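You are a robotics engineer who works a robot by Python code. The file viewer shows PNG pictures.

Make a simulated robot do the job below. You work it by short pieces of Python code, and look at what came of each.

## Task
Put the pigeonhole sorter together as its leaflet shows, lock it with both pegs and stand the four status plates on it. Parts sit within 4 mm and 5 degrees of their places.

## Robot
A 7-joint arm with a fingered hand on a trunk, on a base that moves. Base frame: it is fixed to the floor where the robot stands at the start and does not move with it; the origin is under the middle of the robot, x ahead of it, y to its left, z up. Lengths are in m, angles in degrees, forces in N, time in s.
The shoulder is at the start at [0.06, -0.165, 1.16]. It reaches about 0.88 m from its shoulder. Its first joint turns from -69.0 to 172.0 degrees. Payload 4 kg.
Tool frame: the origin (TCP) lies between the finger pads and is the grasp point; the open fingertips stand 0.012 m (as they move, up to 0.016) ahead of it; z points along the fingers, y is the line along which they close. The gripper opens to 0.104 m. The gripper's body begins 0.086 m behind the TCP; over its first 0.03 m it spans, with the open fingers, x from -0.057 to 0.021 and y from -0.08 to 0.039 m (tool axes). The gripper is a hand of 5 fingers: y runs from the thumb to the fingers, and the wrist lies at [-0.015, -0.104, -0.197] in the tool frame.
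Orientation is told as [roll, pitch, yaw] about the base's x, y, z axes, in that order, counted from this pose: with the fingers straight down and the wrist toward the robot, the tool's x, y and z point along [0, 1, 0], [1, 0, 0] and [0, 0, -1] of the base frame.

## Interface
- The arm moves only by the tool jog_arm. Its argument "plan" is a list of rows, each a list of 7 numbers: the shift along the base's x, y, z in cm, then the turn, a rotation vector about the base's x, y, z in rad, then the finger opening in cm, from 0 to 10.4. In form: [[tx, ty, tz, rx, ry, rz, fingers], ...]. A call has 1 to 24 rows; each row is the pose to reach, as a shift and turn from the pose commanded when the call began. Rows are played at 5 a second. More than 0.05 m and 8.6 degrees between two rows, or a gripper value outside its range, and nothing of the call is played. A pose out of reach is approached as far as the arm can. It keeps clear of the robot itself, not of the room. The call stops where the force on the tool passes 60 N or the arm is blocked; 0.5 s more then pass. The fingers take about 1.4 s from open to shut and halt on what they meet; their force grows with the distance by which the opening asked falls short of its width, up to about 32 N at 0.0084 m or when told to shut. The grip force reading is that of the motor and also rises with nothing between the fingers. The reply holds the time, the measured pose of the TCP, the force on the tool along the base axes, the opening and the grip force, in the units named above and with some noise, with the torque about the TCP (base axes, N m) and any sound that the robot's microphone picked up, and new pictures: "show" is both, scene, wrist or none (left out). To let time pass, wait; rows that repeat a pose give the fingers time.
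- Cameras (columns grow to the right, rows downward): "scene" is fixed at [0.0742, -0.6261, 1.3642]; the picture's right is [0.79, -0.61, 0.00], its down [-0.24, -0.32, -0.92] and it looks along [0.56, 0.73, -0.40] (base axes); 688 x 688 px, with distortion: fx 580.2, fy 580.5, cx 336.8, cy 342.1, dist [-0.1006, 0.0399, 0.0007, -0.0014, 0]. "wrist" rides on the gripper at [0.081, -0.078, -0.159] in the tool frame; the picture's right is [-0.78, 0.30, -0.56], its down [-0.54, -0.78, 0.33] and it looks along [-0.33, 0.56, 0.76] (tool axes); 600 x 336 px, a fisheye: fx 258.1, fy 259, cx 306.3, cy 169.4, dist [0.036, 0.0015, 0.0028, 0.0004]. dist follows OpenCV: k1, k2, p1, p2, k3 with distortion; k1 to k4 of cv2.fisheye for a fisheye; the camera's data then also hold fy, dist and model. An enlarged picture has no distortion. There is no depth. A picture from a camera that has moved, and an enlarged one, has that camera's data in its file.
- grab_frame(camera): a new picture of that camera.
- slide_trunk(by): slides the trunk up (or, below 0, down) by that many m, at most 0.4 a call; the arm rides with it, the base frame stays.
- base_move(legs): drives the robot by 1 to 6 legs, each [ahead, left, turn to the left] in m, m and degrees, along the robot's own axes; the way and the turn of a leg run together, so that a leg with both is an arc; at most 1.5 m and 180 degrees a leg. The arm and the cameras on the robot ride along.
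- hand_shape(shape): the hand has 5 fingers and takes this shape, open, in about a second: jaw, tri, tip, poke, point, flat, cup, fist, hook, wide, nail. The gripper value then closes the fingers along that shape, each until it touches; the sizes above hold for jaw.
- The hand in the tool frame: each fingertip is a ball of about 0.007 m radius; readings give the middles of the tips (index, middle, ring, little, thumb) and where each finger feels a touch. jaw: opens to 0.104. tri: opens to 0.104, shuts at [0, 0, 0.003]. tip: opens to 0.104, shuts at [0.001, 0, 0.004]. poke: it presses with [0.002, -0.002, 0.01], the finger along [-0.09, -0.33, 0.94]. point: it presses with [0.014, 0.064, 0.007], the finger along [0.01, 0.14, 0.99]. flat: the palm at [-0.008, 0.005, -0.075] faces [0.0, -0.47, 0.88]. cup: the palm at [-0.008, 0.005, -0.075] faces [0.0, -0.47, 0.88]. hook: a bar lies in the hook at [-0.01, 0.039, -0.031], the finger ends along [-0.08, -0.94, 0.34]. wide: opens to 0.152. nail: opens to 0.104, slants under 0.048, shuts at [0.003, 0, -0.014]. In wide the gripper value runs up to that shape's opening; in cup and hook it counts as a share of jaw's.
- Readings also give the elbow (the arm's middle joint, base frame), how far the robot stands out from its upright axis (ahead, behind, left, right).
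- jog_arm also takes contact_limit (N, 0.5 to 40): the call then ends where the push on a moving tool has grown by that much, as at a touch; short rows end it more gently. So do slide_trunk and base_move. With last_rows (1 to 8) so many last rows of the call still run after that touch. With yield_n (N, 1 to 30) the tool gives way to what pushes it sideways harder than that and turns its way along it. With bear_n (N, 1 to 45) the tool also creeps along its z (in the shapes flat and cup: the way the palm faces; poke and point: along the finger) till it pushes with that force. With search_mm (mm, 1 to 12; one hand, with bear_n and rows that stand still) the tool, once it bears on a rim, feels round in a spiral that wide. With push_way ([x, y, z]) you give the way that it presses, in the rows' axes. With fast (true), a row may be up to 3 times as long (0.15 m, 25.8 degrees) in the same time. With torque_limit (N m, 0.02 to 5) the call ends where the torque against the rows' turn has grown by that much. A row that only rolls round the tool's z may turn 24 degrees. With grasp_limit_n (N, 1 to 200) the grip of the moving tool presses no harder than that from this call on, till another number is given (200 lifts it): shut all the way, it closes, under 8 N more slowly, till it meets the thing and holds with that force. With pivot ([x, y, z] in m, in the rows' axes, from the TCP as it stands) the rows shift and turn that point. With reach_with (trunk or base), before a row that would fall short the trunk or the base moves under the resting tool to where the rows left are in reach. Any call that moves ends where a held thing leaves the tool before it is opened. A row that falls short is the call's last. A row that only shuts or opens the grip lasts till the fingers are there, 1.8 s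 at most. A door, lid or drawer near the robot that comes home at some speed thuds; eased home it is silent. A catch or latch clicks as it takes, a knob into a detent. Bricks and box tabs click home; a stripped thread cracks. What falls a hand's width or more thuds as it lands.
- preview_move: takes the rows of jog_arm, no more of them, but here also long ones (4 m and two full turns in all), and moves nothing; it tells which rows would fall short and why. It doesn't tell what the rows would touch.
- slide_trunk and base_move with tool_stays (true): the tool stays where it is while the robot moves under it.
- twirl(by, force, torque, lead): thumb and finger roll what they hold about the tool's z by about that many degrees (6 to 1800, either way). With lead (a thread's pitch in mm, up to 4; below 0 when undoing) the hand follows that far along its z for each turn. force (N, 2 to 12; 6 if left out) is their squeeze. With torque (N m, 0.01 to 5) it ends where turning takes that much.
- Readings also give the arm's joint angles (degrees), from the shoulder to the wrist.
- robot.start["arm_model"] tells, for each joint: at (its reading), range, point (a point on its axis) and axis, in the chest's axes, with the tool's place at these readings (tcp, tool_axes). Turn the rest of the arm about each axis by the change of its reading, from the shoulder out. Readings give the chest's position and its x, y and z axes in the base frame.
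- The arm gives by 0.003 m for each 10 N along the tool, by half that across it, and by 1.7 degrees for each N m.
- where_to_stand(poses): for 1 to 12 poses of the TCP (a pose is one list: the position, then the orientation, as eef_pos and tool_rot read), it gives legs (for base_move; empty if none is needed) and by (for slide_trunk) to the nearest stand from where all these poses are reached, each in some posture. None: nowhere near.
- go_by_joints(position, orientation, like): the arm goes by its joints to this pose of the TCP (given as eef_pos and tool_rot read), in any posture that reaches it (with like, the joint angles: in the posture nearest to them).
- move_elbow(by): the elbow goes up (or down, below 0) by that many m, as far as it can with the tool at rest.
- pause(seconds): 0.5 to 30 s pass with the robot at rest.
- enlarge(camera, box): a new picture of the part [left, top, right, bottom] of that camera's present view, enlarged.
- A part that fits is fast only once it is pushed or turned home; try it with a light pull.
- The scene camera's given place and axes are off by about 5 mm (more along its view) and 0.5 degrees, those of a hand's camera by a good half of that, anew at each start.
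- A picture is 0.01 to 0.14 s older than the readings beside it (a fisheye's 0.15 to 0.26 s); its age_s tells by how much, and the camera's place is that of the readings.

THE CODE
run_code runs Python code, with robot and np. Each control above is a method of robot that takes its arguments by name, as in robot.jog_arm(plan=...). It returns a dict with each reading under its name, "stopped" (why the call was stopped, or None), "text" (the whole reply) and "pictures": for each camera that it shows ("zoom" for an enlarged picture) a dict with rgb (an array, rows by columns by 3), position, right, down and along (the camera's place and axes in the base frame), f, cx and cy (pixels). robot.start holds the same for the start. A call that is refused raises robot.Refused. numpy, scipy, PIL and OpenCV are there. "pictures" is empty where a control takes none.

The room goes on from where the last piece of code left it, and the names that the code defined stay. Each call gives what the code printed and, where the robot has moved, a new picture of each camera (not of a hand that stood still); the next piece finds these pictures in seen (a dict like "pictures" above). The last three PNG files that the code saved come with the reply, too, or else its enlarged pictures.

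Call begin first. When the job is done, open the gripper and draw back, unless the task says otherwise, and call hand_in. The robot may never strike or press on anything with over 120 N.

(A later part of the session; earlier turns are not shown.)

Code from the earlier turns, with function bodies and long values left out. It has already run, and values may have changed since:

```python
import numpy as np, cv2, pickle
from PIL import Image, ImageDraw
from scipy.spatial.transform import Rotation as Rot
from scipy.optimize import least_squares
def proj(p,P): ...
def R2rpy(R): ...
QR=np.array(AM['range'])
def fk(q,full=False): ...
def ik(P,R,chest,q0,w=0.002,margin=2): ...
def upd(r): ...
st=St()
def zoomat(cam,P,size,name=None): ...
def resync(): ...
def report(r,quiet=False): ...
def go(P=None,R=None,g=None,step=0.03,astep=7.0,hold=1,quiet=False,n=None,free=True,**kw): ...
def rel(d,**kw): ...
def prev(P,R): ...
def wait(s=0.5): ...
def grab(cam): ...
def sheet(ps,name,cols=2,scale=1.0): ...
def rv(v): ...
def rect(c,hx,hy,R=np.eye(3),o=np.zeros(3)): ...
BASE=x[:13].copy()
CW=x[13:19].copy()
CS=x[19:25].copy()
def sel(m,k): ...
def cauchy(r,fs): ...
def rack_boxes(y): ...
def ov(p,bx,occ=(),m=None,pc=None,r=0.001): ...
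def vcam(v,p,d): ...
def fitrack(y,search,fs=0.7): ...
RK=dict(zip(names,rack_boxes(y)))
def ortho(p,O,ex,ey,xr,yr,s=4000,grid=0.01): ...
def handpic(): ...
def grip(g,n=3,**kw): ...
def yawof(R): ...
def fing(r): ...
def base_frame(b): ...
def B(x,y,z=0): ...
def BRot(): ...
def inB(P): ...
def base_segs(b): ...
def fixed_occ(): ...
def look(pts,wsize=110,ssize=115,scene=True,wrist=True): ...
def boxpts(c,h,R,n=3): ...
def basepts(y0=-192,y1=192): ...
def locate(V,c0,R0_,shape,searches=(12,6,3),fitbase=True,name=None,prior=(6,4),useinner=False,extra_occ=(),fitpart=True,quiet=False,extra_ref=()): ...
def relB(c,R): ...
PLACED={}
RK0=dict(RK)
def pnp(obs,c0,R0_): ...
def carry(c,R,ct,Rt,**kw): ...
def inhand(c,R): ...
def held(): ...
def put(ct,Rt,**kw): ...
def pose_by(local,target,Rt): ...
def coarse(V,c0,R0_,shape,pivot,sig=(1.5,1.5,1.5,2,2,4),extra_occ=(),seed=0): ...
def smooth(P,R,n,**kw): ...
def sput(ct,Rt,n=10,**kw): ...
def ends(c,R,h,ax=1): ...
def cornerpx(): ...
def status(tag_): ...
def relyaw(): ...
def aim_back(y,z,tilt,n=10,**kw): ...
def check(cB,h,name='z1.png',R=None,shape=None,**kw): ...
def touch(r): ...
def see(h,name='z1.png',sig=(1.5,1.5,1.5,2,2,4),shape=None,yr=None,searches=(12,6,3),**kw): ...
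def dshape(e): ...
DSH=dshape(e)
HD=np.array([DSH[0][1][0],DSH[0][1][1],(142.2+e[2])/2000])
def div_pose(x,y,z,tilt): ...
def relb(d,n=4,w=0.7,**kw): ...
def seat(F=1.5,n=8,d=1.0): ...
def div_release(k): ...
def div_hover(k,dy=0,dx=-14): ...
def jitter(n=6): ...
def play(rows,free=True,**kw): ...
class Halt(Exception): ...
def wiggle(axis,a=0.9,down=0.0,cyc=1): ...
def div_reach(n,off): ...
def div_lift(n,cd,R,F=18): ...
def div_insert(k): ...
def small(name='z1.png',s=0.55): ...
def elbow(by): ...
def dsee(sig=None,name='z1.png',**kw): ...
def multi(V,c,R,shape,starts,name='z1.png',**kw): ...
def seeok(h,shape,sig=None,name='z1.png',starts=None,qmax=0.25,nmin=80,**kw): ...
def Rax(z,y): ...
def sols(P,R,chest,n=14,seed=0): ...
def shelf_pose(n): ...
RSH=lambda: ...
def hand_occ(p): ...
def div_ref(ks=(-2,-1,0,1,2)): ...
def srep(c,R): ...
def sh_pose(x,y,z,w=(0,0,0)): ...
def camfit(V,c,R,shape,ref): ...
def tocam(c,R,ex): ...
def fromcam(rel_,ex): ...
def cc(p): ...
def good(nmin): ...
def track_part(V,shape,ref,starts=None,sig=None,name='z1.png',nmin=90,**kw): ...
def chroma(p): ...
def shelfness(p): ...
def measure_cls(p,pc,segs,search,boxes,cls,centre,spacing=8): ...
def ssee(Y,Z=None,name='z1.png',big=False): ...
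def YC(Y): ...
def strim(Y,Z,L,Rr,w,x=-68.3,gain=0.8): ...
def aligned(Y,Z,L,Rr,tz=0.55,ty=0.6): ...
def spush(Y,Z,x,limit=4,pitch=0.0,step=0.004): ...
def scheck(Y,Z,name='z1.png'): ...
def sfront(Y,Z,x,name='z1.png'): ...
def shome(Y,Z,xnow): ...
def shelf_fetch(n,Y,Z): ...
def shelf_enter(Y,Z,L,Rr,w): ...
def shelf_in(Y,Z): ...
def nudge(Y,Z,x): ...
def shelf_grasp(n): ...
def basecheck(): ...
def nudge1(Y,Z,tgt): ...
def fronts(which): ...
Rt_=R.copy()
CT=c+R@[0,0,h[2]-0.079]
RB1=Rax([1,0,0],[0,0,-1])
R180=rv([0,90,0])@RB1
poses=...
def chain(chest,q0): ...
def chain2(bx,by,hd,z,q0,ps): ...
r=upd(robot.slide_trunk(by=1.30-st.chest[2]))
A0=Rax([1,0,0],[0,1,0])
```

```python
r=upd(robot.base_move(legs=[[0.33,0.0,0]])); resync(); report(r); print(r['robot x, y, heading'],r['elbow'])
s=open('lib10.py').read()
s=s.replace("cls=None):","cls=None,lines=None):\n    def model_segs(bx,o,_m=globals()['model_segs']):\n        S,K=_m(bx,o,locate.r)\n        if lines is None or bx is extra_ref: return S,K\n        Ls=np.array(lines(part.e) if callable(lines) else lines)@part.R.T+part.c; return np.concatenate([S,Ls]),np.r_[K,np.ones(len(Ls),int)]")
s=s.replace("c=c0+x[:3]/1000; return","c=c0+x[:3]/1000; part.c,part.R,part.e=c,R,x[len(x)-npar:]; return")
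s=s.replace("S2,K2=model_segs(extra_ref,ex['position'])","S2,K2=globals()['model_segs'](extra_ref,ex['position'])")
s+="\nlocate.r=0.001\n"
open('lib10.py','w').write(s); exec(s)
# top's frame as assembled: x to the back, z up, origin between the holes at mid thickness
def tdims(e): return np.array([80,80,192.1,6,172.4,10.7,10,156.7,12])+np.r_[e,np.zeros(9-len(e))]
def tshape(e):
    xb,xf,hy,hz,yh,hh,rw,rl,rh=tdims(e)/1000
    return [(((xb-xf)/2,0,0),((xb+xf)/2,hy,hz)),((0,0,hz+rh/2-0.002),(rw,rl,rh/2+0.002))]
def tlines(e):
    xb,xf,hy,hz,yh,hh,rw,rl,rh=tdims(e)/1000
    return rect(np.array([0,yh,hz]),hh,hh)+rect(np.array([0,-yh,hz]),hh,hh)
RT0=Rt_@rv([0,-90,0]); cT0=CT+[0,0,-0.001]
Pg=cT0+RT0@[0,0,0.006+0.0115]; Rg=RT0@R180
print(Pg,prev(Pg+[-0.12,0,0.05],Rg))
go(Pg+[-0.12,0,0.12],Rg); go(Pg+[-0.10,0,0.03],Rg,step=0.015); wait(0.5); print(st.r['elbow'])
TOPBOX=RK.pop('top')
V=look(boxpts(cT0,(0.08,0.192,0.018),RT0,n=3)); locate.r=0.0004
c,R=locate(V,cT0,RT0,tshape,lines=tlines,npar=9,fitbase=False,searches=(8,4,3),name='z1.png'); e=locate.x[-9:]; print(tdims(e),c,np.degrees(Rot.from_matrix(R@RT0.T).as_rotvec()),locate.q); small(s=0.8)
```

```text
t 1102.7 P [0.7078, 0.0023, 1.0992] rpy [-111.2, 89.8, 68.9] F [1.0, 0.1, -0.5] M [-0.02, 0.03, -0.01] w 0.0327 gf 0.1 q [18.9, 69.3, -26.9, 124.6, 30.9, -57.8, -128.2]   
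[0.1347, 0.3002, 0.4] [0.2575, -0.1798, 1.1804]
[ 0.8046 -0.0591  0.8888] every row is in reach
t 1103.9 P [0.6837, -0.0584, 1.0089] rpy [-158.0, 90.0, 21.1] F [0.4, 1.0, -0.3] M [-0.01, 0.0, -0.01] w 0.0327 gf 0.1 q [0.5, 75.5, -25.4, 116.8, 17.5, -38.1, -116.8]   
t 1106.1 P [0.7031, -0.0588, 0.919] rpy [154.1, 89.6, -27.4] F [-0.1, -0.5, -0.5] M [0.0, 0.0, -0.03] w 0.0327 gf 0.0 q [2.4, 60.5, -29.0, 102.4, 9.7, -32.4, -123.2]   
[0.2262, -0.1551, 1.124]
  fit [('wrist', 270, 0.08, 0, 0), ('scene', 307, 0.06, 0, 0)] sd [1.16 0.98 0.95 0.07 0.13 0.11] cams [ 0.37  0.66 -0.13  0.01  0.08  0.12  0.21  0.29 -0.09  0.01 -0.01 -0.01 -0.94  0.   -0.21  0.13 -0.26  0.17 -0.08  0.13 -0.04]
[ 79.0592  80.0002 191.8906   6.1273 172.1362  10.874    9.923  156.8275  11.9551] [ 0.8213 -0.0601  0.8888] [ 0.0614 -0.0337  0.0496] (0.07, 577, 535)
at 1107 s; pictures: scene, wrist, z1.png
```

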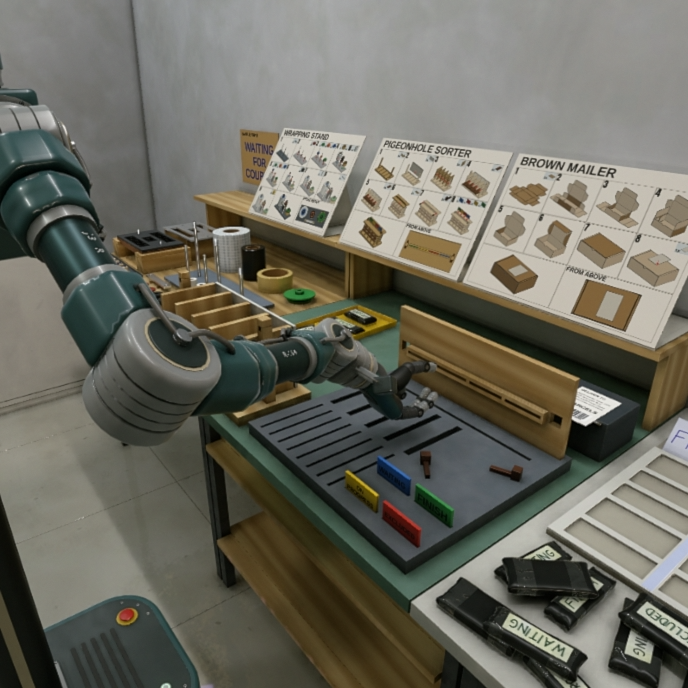

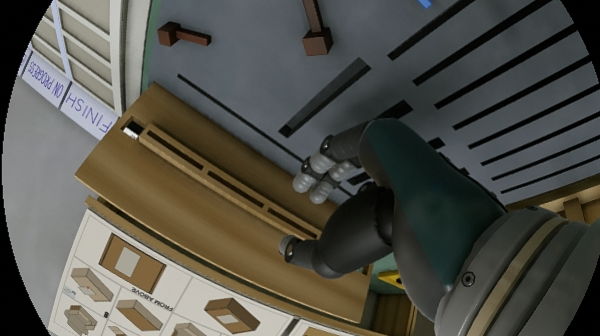

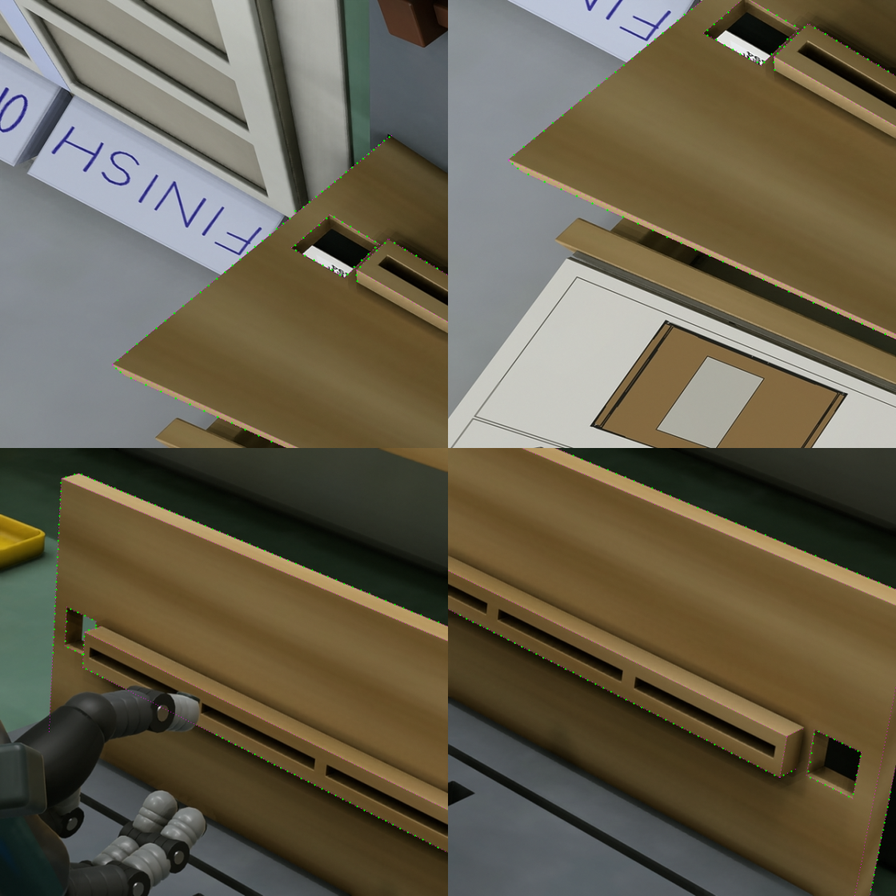

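```python
import inspect
import glob
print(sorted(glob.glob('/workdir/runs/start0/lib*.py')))
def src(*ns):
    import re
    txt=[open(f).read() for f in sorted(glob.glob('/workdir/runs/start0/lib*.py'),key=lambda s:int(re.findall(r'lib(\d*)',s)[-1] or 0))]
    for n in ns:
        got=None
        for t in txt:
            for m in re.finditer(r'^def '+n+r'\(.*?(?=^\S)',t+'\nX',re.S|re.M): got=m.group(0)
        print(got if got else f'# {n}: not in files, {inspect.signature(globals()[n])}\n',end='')
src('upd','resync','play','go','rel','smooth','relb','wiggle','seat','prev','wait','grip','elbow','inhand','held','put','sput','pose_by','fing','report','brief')
```

```text
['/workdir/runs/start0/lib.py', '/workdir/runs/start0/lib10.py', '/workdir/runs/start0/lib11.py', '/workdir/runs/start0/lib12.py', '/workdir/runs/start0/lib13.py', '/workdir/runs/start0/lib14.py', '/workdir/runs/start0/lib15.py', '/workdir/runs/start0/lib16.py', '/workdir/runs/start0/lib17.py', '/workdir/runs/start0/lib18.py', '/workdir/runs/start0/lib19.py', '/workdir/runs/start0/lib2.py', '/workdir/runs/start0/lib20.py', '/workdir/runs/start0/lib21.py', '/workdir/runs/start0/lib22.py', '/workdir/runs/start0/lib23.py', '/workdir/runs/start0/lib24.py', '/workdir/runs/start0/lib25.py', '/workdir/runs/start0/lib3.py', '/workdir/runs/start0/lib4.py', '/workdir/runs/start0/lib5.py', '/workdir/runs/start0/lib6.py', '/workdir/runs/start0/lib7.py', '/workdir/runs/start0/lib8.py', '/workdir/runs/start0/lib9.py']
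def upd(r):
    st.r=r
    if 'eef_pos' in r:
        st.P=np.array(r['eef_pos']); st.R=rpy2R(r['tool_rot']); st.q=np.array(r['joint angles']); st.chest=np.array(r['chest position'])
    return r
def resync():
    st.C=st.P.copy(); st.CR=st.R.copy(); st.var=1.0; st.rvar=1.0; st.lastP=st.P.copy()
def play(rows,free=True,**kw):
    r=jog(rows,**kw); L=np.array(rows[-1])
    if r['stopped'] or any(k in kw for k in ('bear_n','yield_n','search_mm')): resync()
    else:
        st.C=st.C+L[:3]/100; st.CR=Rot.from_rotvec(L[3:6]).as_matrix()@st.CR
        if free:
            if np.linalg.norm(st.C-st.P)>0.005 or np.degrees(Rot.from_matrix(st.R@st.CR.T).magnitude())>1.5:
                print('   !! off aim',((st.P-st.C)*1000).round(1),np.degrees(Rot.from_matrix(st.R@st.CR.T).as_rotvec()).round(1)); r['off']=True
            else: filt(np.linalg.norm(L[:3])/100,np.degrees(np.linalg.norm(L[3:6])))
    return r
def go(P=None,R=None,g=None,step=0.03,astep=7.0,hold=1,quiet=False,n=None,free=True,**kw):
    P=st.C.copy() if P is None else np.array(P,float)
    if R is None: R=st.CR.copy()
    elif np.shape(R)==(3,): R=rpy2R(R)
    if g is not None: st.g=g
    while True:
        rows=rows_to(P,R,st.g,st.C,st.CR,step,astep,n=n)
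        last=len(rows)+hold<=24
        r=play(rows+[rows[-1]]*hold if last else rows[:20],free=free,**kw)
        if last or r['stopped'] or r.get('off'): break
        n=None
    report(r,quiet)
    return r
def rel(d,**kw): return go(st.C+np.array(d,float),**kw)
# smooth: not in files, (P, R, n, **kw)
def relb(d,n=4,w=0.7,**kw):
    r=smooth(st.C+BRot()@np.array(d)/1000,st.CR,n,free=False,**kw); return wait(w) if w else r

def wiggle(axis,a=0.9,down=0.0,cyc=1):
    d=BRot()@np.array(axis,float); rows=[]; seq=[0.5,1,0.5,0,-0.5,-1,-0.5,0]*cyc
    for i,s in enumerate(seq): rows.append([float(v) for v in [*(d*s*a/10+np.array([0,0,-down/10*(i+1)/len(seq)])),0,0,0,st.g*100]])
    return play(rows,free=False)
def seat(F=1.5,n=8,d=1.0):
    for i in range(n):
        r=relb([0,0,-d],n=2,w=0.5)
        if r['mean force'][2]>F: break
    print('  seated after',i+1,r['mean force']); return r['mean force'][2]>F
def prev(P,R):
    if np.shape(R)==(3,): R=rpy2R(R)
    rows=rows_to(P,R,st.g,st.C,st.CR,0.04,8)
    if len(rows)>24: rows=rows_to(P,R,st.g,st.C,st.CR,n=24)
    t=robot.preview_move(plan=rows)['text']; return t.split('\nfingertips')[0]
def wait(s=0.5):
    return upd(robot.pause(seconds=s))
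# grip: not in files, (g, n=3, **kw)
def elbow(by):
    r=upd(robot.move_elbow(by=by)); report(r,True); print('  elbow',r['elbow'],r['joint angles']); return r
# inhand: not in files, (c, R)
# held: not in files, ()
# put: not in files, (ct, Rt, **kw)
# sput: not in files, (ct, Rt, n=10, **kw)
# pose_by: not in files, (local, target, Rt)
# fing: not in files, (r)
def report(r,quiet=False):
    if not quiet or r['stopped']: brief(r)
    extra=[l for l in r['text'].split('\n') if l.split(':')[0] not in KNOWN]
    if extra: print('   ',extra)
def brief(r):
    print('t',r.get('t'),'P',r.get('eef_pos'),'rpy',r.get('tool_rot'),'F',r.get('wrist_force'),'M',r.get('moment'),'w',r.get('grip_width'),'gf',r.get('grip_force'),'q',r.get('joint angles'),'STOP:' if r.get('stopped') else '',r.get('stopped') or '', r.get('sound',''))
at 1107 s; pictures: none, as the robot has not moved
```

```python
import subprocess
print(subprocess.run("cd /workdir/runs/start0; grep -h -A6 -E 'def (tdims|tshape|tlines|inhand|held|put|sput|pose_by|grip|smooth|fing|check|basecheck|ortho|sheet|jog|filt)\\(' lib*.py | cut -c1-260 | head -150",shell=True,capture_output=True,text=True).stdout)
print(tdims(e)); print(tshape(e)); print(np.array(tlines(e)).shape); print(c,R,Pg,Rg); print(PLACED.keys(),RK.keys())
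sheet([grab('scene')['rgb'],grab('wrist')['rgb']],'z1.png') if False else None
Image.fromarray(grab('scene')['rgb']).save('s.png'); Image.fromarray(grab('wrist')['rgb']).save('w.png')
```

```text
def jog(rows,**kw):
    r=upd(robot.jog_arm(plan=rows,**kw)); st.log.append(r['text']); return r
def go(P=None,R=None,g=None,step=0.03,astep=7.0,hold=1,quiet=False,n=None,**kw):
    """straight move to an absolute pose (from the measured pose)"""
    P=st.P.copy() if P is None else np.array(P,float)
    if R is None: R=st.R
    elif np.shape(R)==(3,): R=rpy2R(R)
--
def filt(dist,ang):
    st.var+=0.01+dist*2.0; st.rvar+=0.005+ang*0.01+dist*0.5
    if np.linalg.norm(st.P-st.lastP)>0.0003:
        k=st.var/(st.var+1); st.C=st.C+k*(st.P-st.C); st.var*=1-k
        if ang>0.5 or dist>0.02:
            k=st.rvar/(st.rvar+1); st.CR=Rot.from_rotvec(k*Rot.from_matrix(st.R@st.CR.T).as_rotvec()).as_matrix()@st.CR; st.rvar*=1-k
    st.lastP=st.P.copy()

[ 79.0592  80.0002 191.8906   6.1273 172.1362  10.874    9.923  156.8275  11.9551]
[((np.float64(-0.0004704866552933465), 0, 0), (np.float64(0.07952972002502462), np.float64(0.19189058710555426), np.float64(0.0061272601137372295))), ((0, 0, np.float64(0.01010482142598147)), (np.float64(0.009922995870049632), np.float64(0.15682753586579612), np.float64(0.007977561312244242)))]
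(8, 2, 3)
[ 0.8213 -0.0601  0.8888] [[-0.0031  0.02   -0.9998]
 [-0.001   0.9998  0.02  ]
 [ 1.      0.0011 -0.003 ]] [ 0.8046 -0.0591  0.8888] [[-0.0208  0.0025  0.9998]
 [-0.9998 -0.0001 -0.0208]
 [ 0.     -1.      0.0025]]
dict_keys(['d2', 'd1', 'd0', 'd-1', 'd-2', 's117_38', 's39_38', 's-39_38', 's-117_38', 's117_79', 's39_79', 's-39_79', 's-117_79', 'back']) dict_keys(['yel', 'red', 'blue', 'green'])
at 1107 s; pictures: s.png, w.png
```

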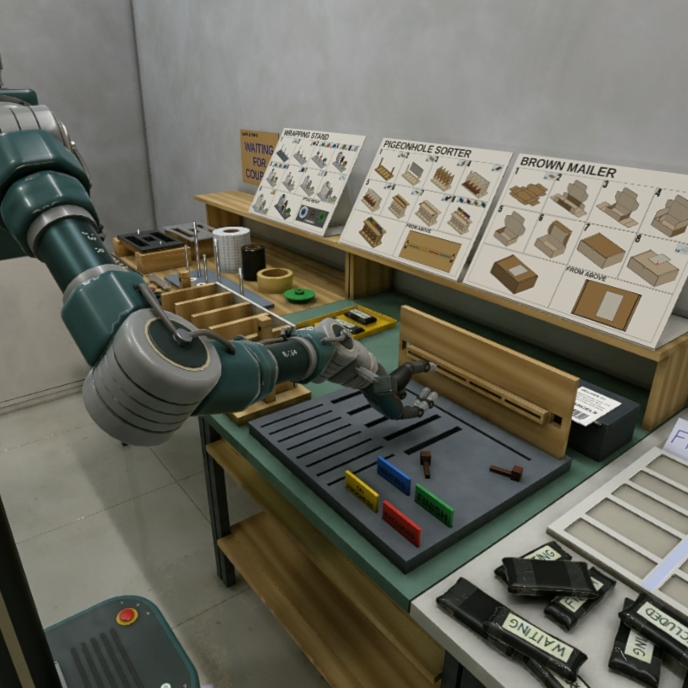

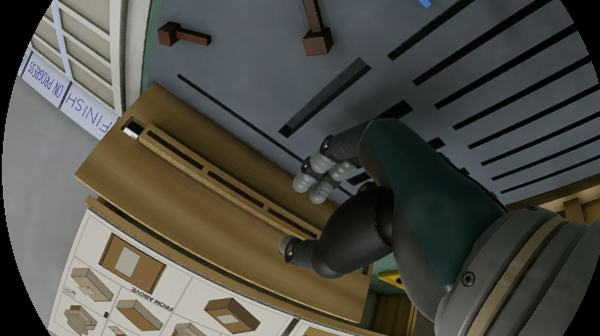

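```python
r=elbow(0.08)
print(st.C,st.P, R2rpy(st.CR),R2rpy(st.R))
print(prev(Pg,Rg))
Rpl=BRot()@R180
Ppl=B(-4,0,136+17+45)
print(Ppl,prev(Ppl,Rpl))
print(robot.start['arm_model'])
```

```text
elbow [0.2809, -0.1786, 1.1949] [36.8, 71.7, -76.0, 102.4, -6.5, -31.8, -88.0]
[ 0.7039 -0.059   0.9189] [ 0.7047 -0.0592  0.9187] [163.9254  89.7702 -17.3798] [155.   89.6 -26.4]
every row is in reach
[0.5511 0.3667 1.0225] every row is in reach
{'at': [140.43, -12.01, -68.47, 99.37, 106.55, -105.64, 116.17], 'range': [[-66.0, 170.0], [-23.0, 147.0], [-147.0, 147.0], [2.0, 144.0], [-164.0, 164.0], [-115.0, 115.0], [-172.0, 172.0]], 'point': [[0.0585, -0.095, 0.0], [0.0585, -0.165, 0.0], [0.1219, -0.1438, 0.077], [0.2618, -0.0761, 0.2583], [0.2214, 0.0194, 0.2694], [0.1121, 0.2074, 0.2607], [0.1453, 0.2075, 0.2168]], 'axis': [[0.0, -1.0, 0.0], [0.7717, 0.0, -0.636], [0.6221, 0.208, 0.7548], [-0.6693, -0.359, 0.6505], [-0.5021, 0.8639, -0.0399], [0.7156, 0.441, 0.5417], [0.603, 0.0014, -0.7978]], 'slides': [False, False, False, False, False, False, False], 'tcp': [0.2168, 0.2227, 0.0636], 'tool_axes': [[-0.0008, 1.0, 0.0012], [1.0, 0.0008, 0.0015], [0.0015, 0.0012, -1.0]]}
at 1108 s; pictures: scene, wrist
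```

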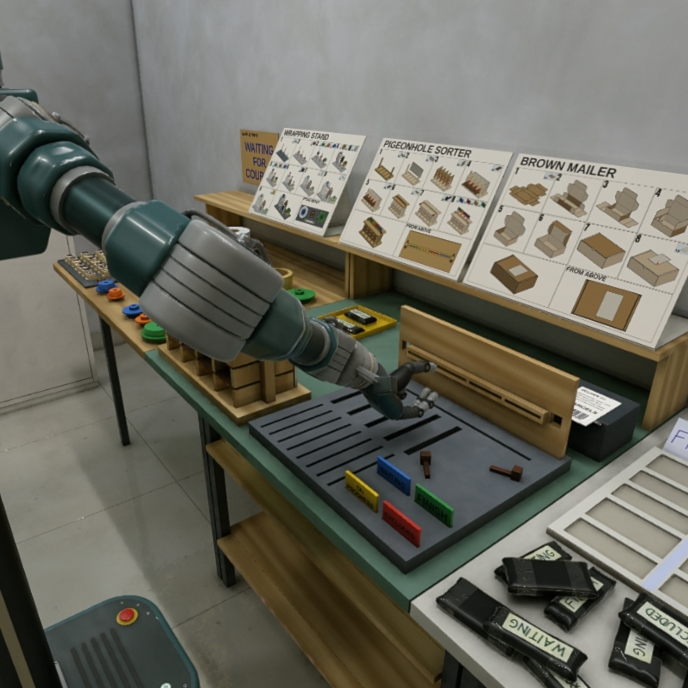

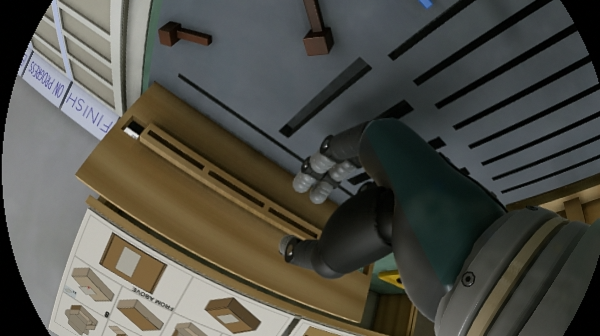

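```python
st.g=0.032
r=go(Pg-Rg[:,2]*0.030+[0,0,0.002],Rg,step=0.015,hold=2)
TOPSH=tshape(e); TOPL=tlines(e); eT=e.copy()
HT=np.array([0.0795,0.1919,0.0061])
V=look(boxpts(c,HT,R))
c1,R1=locate(V,c,R,TOPSH,searches=(6,3),fitbase=False,lines=TOPL,name='z1.png'); small()
print(locate.q,c1,R1,locate.x.round(2)); fing(r)
```

```text
t 1110.1 P [0.7762, -0.0585, 0.8913] rpy [157.0, 89.6, -24.4] F [-0.9, 0.0, -0.8] M [0.02, -0.02, 0.0] w 0.0318 gf 0.2 q [43.2, 60.5, -78.1, 85.4, -0.1, -26.0, -95.0]   
  fit [('wrist', 95, 0.15, 0, 0), ('scene', 284, 0.07, 0, 0)] sd [0.79 0.76 0.75 0.05 0.12 0.07] cams [-0.38 -0.45  0.14 -0.02 -0.04 -0.03 -0.2  -0.18  0.08 -0.01  0.01  0.  ]
(0.08, 379, 338) [ 0.8205 -0.0598  0.89  ] [[-0.0051  0.0214 -0.9998]
 [-0.0001  0.9998  0.0214]
 [ 1.      0.0002 -0.0051]] [-0.84  0.3   1.14 -0.05 -0.12 -0.08 -0.38 -0.45  0.14 -0.02 -0.04 -0.03 -0.2  -0.18  0.08 -0.01  0.01  0.  ]
  w 0.0318 gf 0.2 tips [[0.008, 0.023, 0.0037], [-0.009, 0.023, 0.0038], [-0.0255, -0.0075, -0.0559], [-0.0368, -0.0079, -0.0628], [0.0, -0.0241, 0.0035]] [] meanF [0.46, 0.06, 0.15] M [0.02, -0.02, 0.0]
at 1110 s; pictures: scene, wrist, z1.png
```

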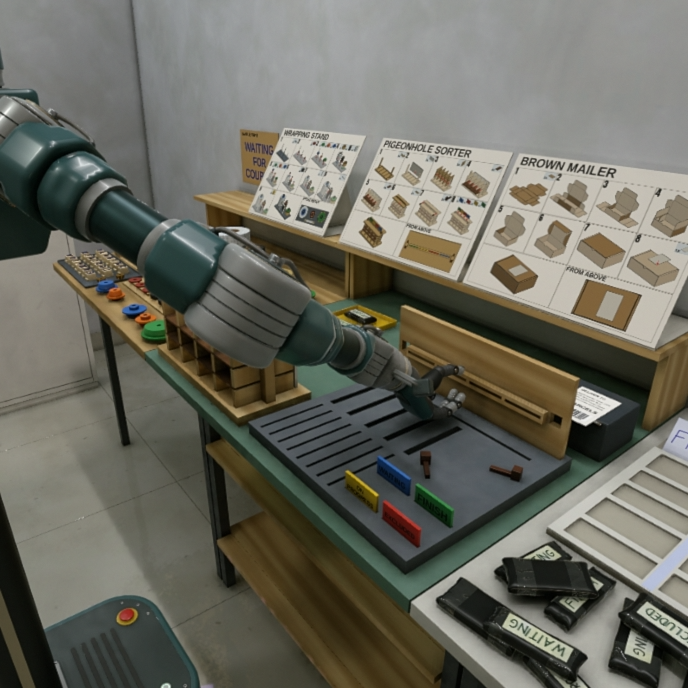

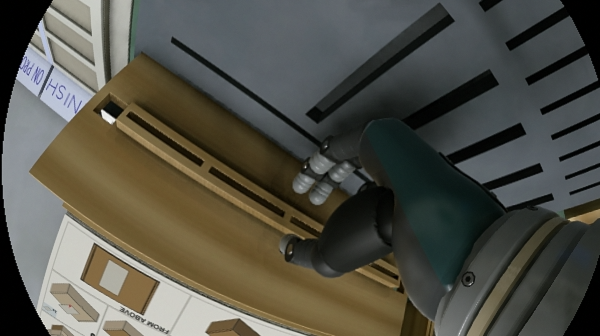

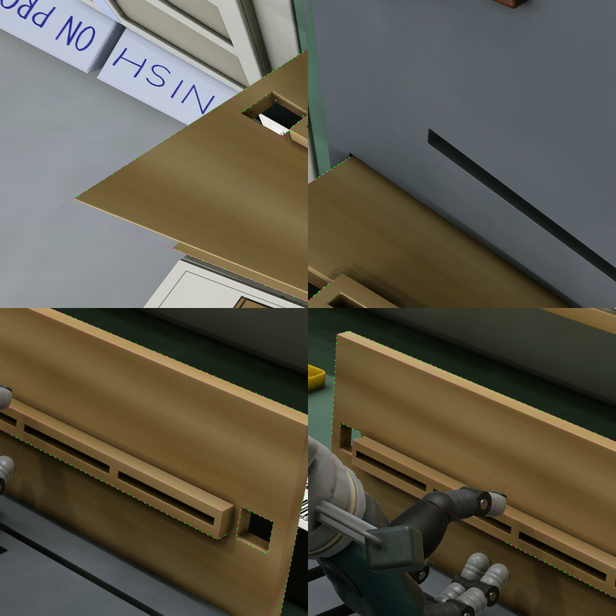

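```python
c,R=c1,R1
ims=[]
bx=[(c+R@np.array(a),np.array(h),R) for a,h in TOPSH]
def draw(p,segs,col=(255,0,0),step=0.004):
    I=p['rgb'].copy(); pc=cc(p)
    for a,b in segs:
        n=max(2,int(np.linalg.norm(b-a)/step)); uv=proj(pc,a+(b-a)*np.linspace(0,1,n)[:,None])
        for u,v in uv:
            if 0<=u<I.shape[1] and 0<=v<I.shape[0]: cv2.circle(I,(int(round(u)),int(round(v))),1,col,-1)
    return I
def boxedges(c,h,R):
    out=[]
    for ax in range(3):
        for s1 in(-1,1):
            for s2 in(-1,1):
                a=np.zeros(3); o=[i for i in range(3) if i!=ax]; a[o[0]]=s1*h[o[0]]; a[o[1]]=s2*h[o[1]]; d=np.zeros(3); d[ax]=h[ax]
                out.append((c+R@(a-d),c+R@(a+d)))
    return out
E=boxedges(*bx[0])
for cam,P,s in [('scene',c+R@[0.07,-0.185,0],60),('scene',c+R@[0.07,0.185,0],50),('wrist',c+R@[0.06,-0.17,0],100),('wrist',c+R@[0.07,0.0,0],100)]:
    p=zoomat(cam,P,s); ims.append(cv2.resize(draw(p,E),(600,600),interpolation=cv2.INTER_AREA))
Image.fromarray(np.vstack([np.hstack(ims[:2]),np.hstack(ims[2:])])).save('z1.png')
```

```text
at 1110 s; pictures: z1.png
```

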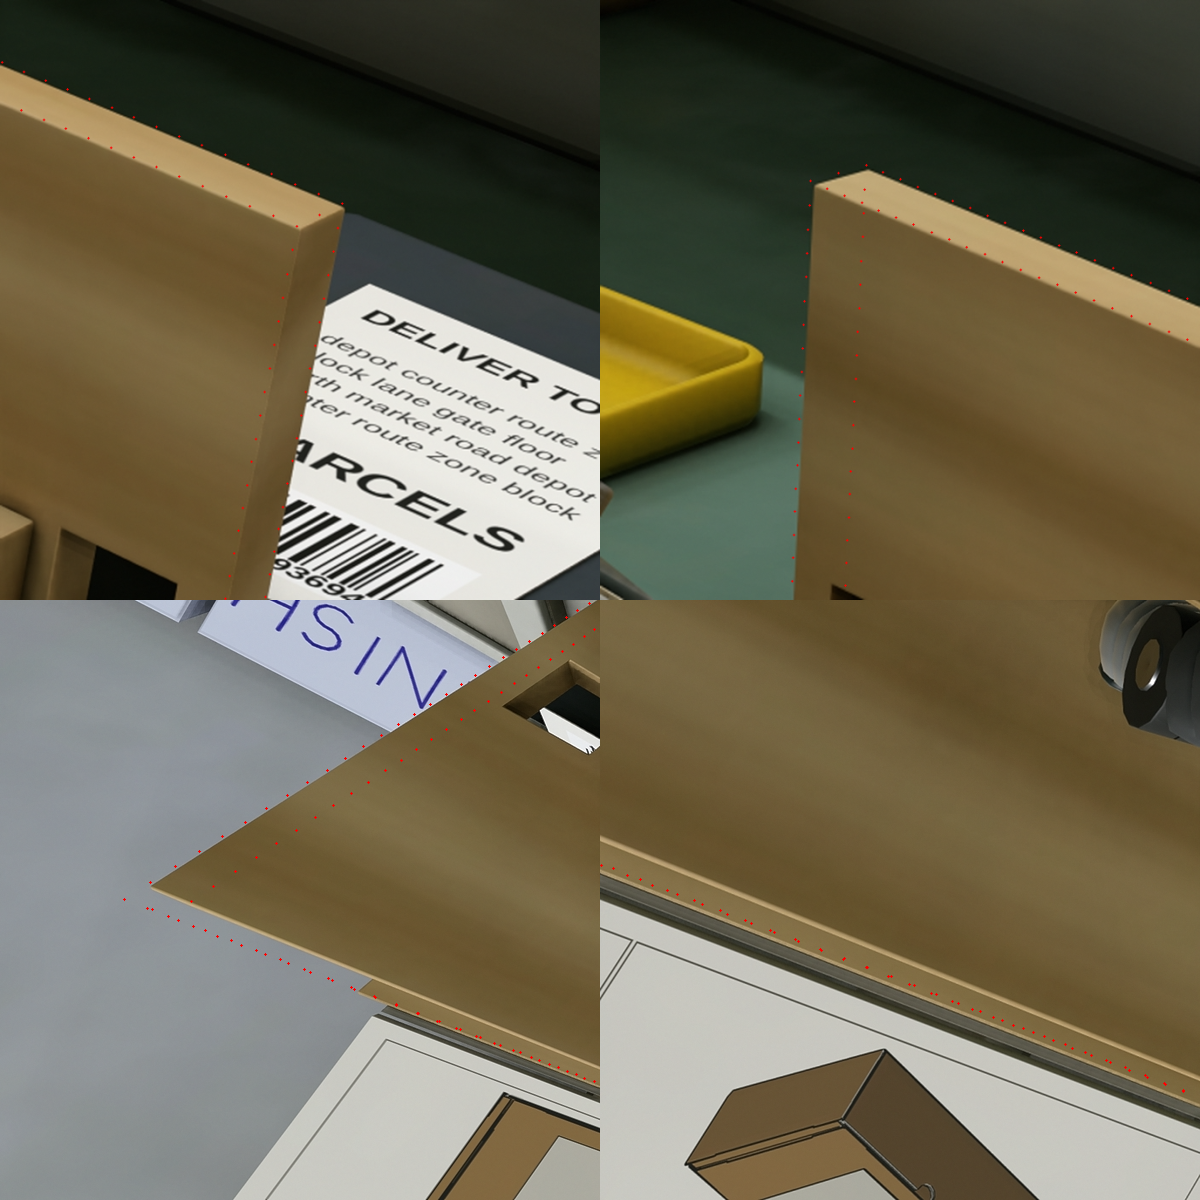

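```python
E2=E+boxedges(*bx[1])+[(a@R.T+c,b@R.T+c) for a,b in np.array(TOPL)]
ims=[];ZZ=[]
for cam,P,s in [('scene',c+R@[0.0,-0.165,0.01],50),('scene',c+R@[0.0,0.165,0.01],50),('wrist',c+R@[0.0,-0.165,0.01],70),('wrist',c+R@[-0.05,-0.18,0],80)]:
    p=zoomat(cam,P,s); ZZ.append(p); ims.append(cv2.resize(draw(p,E2,step=0.002),(600,600),interpolation=cv2.INTER_AREA))
Image.fromarray(np.vstack([np.hstack(ims[:2]),np.hstack(ims[2:])])).save('z1.png')
print([p['rgb'].shape for p in ZZ], CW, CS)
```

```text
[(688, 688, 3), (688, 688, 3), (600, 600, 3), (600, 600, 3)] [ 0.9439  1.082  -0.3344  0.0132  0.0623 -0.0665] [-0.3035 -0.1354  1.3211  0.5136 -0.2752  0.0062]
at 1110 s; pictures: z1.png
```

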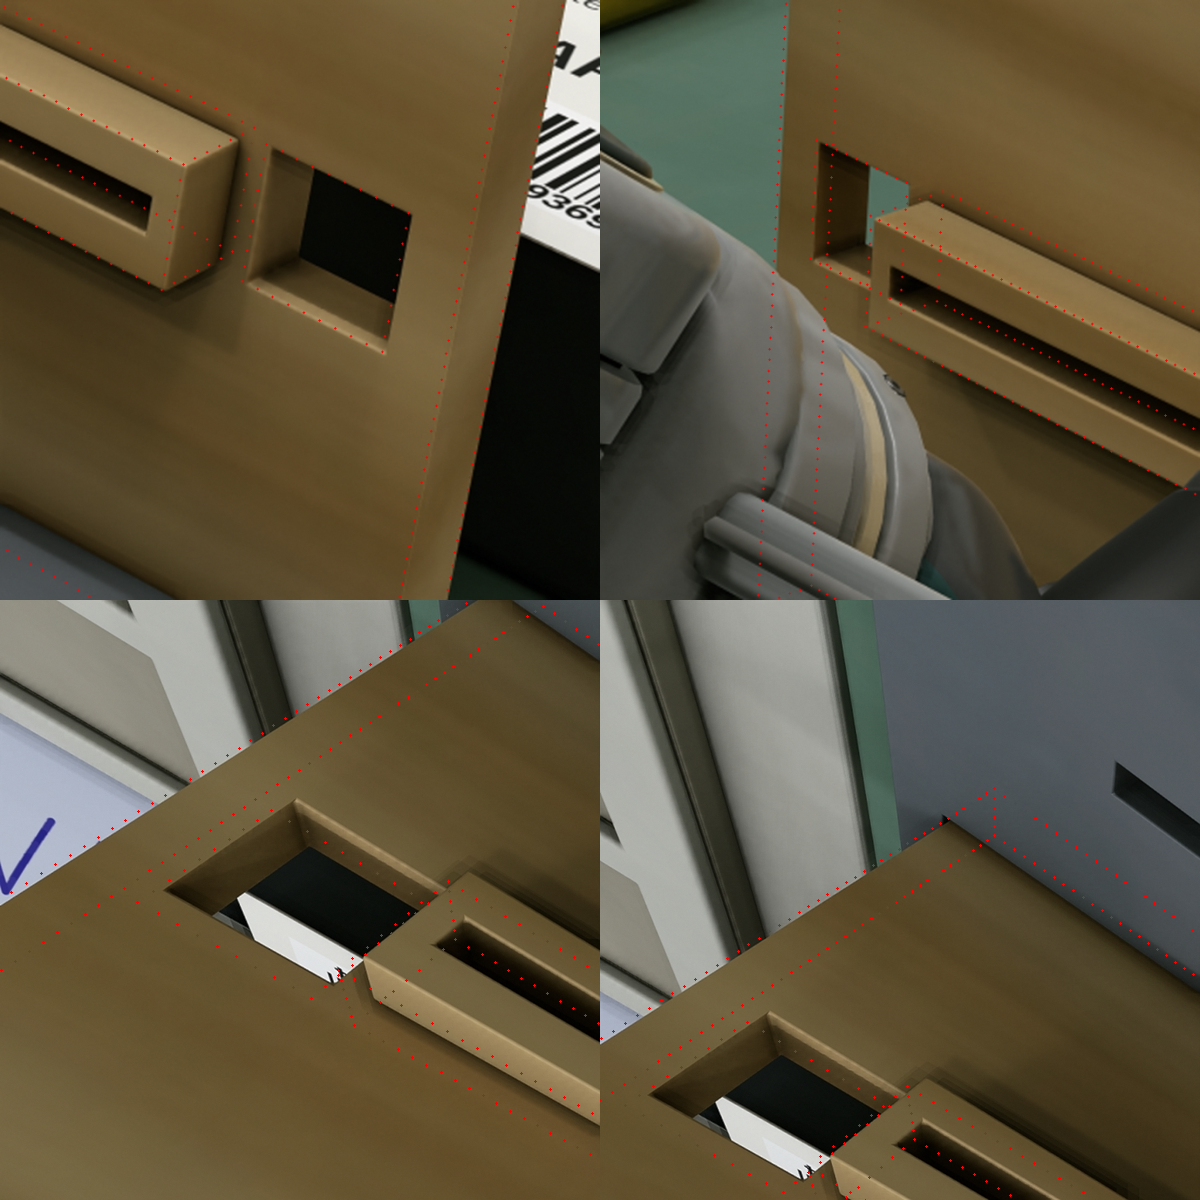

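```python
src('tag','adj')
for dz in(-0.002,-0.004,-0.006):
    c2,R2=locate(V,c+[0,0,dz],R,TOPSH,searches=(12,6,3),fitbase=False,lines=TOPL,quiet=True)
    print(dz,locate.q,c2,locate.x[3:].round(2))
for dz in(-0.002,-0.004,-0.006):
    c2,R2=locate(V[:1],c+[0,0,dz],R,TOPSH,searches=(12,6,3),fitbase=False,lines=TOPL,quiet=True)
    print('wrist only',dz,locate.q,c2,locate.x[3:].round(2))
p=zoomat('scene',st.C,70); I=p['rgb'].copy()
for t in [[0.008,0.023,0.0037],[-0.009,0.023,0.0038],[0,-0.0241,0.0035]]:
    Pt=st.C+st.CR@t; u,v=proj(cc(p),Pt)[0]; rad=0.007*p['f']/np.linalg.norm(Pt-p['position']); cv2.circle(I,(int(u),int(v)),int(rad),(255,0,0),1)
Image.fromarray(I).save('z1.png')
```

```text
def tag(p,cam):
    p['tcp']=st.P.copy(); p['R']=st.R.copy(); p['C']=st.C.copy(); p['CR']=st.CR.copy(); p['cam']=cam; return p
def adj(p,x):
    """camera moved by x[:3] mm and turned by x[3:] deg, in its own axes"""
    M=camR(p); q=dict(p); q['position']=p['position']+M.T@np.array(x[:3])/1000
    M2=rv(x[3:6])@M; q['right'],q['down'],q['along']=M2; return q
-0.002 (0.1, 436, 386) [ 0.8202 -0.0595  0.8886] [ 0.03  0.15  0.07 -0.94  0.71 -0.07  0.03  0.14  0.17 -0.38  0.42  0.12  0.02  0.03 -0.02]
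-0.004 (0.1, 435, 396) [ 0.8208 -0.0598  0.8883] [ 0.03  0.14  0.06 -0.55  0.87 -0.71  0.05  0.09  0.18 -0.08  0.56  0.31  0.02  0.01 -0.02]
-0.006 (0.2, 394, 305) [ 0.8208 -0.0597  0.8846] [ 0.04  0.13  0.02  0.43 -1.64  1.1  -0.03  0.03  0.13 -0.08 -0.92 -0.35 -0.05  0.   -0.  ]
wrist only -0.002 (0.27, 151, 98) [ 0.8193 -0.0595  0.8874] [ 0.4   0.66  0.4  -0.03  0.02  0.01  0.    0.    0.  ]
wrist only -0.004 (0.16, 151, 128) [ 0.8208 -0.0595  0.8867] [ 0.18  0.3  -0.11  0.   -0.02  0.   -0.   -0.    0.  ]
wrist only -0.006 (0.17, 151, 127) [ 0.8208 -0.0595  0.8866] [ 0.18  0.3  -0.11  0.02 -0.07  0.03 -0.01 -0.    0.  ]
at 1110 s; pictures: z1.png
```

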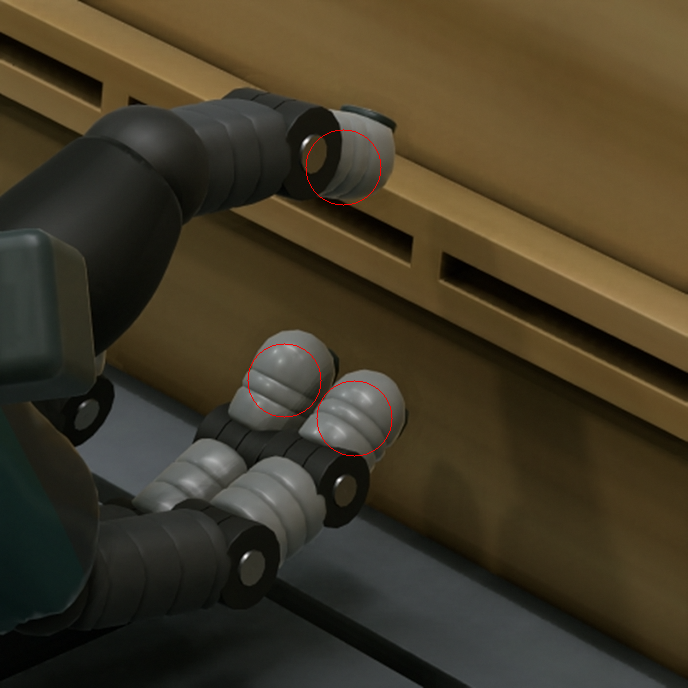

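```python
c=np.array([0.8208,-0.0597,0.8877]); R=rv([0.05,0.15,0.0])@R
Rg=R@R180; Pg=c+R@[0,0,0.0061+0.0115]
print(Pg,R2rpy(Rg))
r=go(Pg-Rg[:,2]*0.02,Rg,step=0.005,quiet=True)
r=go(Pg,Rg,step=0.003,contact_limit=3,hold=2); r=wait(0.5); fing(r); print(touch(r))
a=zoomat('scene',st.C,80); b=zoomat('wrist',st.C,120)
Image.fromarray(np.hstack([cv2.resize(a['rgb'],(600,600)),b['rgb']])).save('z1.png')
```

```text
[ 0.8032 -0.0593  0.8877] [-157.1429   89.846    21.6286]
t 1112.8 P [0.8039, -0.0602, 0.8873] rpy [-59.6, 89.9, 119.1] F [-0.6, -0.2, -0.5] M [0.0, 0.01, -0.01] w 0.0321 gf 0.2 q [47.5, 56.9, -80.9, 78.8, 5.0, -23.2, -98.6]   
  w 0.0321 gf 0.1 tips [[0.008, 0.023, 0.0037], [-0.009, 0.023, 0.0038], [-0.0255, -0.0075, -0.0559], [-0.0368, -0.0079, -0.0628], [0.0, -0.0241, 0.0035]] [] meanF [-0.36, 0.24, -0.04] M [-0.02, 0.03, -0.03]
[]
at 1113 s; pictures: scene, wrist, z1.png
```

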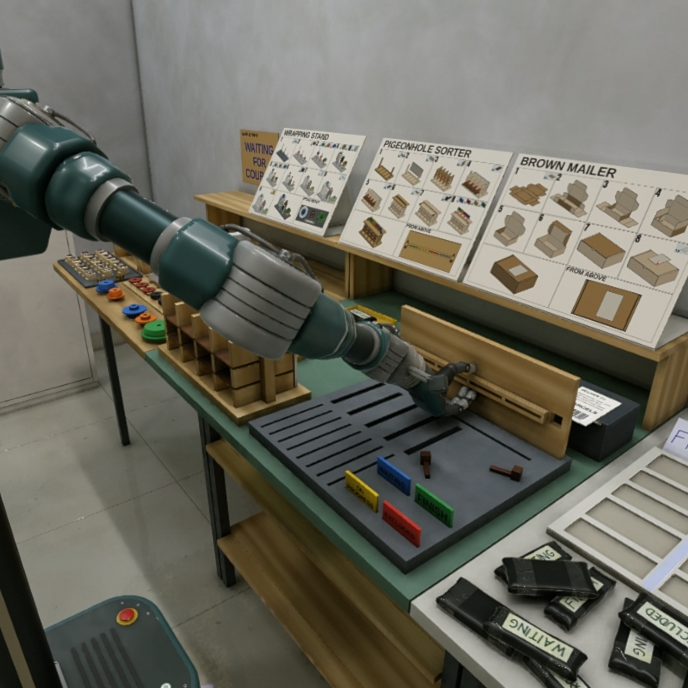

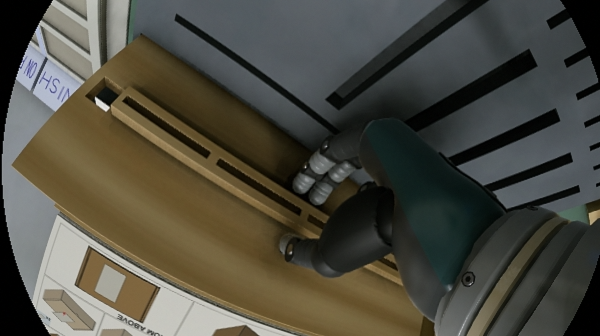

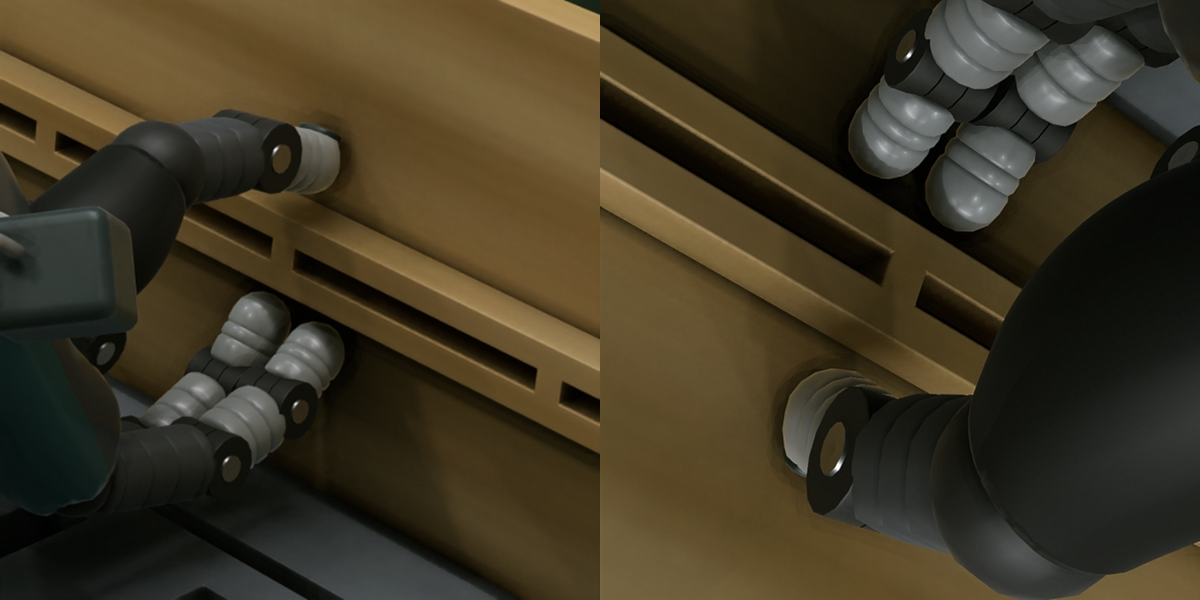

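```python
r=rel(Rg[:,2]*0.0006,n=2,free=False,quiet=True); r=wait(0.5); fing(r)
grip(0.024,n=2); r=grip(0.0,n=4,grasp_limit_n=28); r=wait(0.7); fing(r); print(touch(r))
inhand(c,R)
r=rel([0,0,0.005],step=0.001,free=False,quiet=True); r=wait(0.7); fing(r)
a=zoomat('scene',st.C,80); b=zoomat('wrist',st.C,120)
Image.fromarray(np.hstack([cv2.resize(a['rgb'],(600,600)),b['rgb']])).save('z1.png')
```

```text
w 0.0321 gf 0.0 tips [[0.008, 0.023, 0.0037], [-0.009, 0.023, 0.0038], [-0.0255, -0.0075, -0.0559], [-0.0368, -0.0079, -0.0628], [0.0, -0.0241, 0.0035]] [] meanF [-0.36, -0.11, 0.3] M [0.02, -0.01, 0.02]
  w 0.0179 gf 27.8 tips [[0.0075, 0.0147, 0.0024], [-0.0105, 0.0157, 0.0033], [-0.0243, -0.004, -0.0646], [-0.0368, -0.0052, -0.0696], [0.0003, -0.0129, 0.002]] [] meanF [-0.89, -1.16, 2.29] M [-0.07, 0.03, 0.0]
['touch: [[0.0072, 0.0107, 0.0034], [-0.0095, 0.0115, 0.0035], -, -, [0.0, -0.0085, 0.0022]]']
  w 0.0178 gf 27.9 tips [[0.0072, 0.0164, 0.0033], [-0.0084, 0.0163, 0.0032], [-0.0243, -0.004, -0.0646], [-0.0368, -0.0052, -0.0696], [0.0, -0.0132, 0.0007]] [] meanF [0.26, 0.05, -5.35] M [0.01, 0.09, 0.02]
at 1120 s; pictures: scene, wrist, z1.png
```

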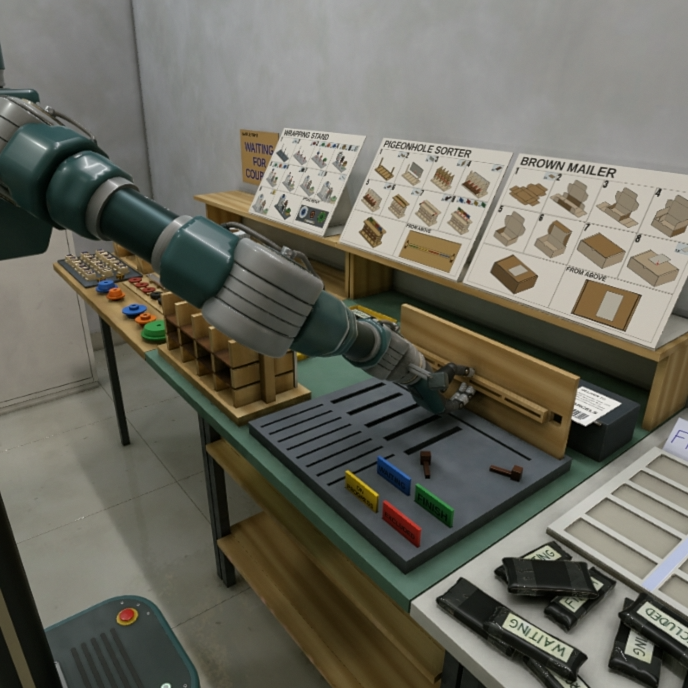

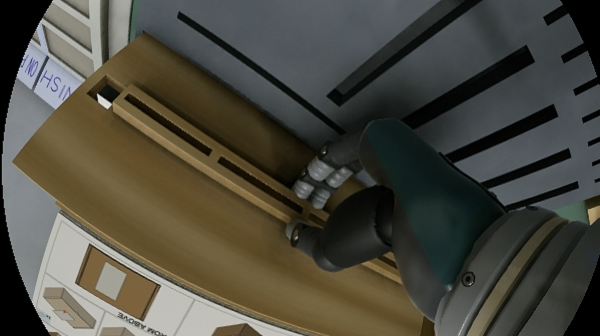

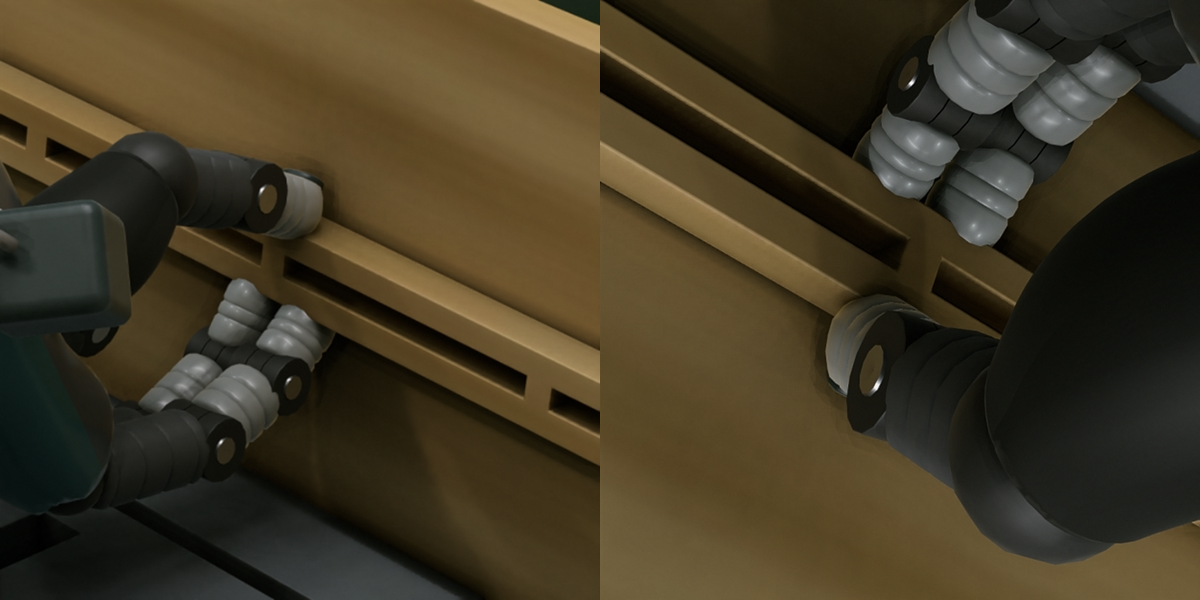

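```python
r=wait(2.0); fing(r); print(touch(r))
def seetop(starts=((0,0,0),),base=False,name='z1.png',searches=(12,6,3),**kw):
    c0,R0_=held(); pts=boxpts(c0,HT,R0_)
    V=look(np.r_[pts,basepts()] if base else pts); seetop.V=V; best=None
    for s in starts:
        s=np.r_[s,0,0,0][:6]; D=rv(s[3:])
        c1,R1=locate(V,st.C+D@(c0-st.C)+s[:3]/1000,D@R0_,TOPSH,searches=searches,fitbase=base,lines=TOPL,quiet=True,**kw)
        if best is None or locate.q[2]>best[0][2]: best=(locate.q,c1,R1)
    c1,R1=locate(V,best[1],best[2],TOPSH,searches=(5,3),fitbase=base,lines=TOPL,quiet=True,name=name,**kw); small()
    print('  q',locate.q,'cams',locate.x[6:].round(2),'in tool',(st.CR.T@(c1-st.C)*1000).round(1),np.degrees(Rot.from_matrix(st.CR.T@R1@R180.T if False else st.CR.T@R1@R180).as_rotvec()).round(2))
    return c1,R1
c1,R1=seetop([(0,0,0),(0,0,-2),(0,0,-4)])
```

```text
w 0.0176 gf 27.9 tips [[0.008, 0.0158, 0.0039], [-0.0114, 0.0158, 0.0021], [-0.0243, -0.004, -0.0646], [-0.0368, -0.0052, -0.0696], [0.0, -0.0132, 0.0007]] [] meanF [0.04, -0.22, -5.09] M [-0.07, 0.09, 0.0]
['touch: [[0.0086, 0.0119, 0.0045], [-0.0112, 0.0119, 0.0038], -, -, [-0.0006, -0.0078, 0.0006]]']
  q (0.11, 445, 386) cams [-0.74  0.85  0.25  0.02  0.11  0.18 -0.36  0.43 -0.07  0.02  0.02 -0.02] in tool [-0.8  1.5 16.4] [ 0.08 -0.09  0.19]
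at 1122 s; pictures: scene, wrist, z1.png
```

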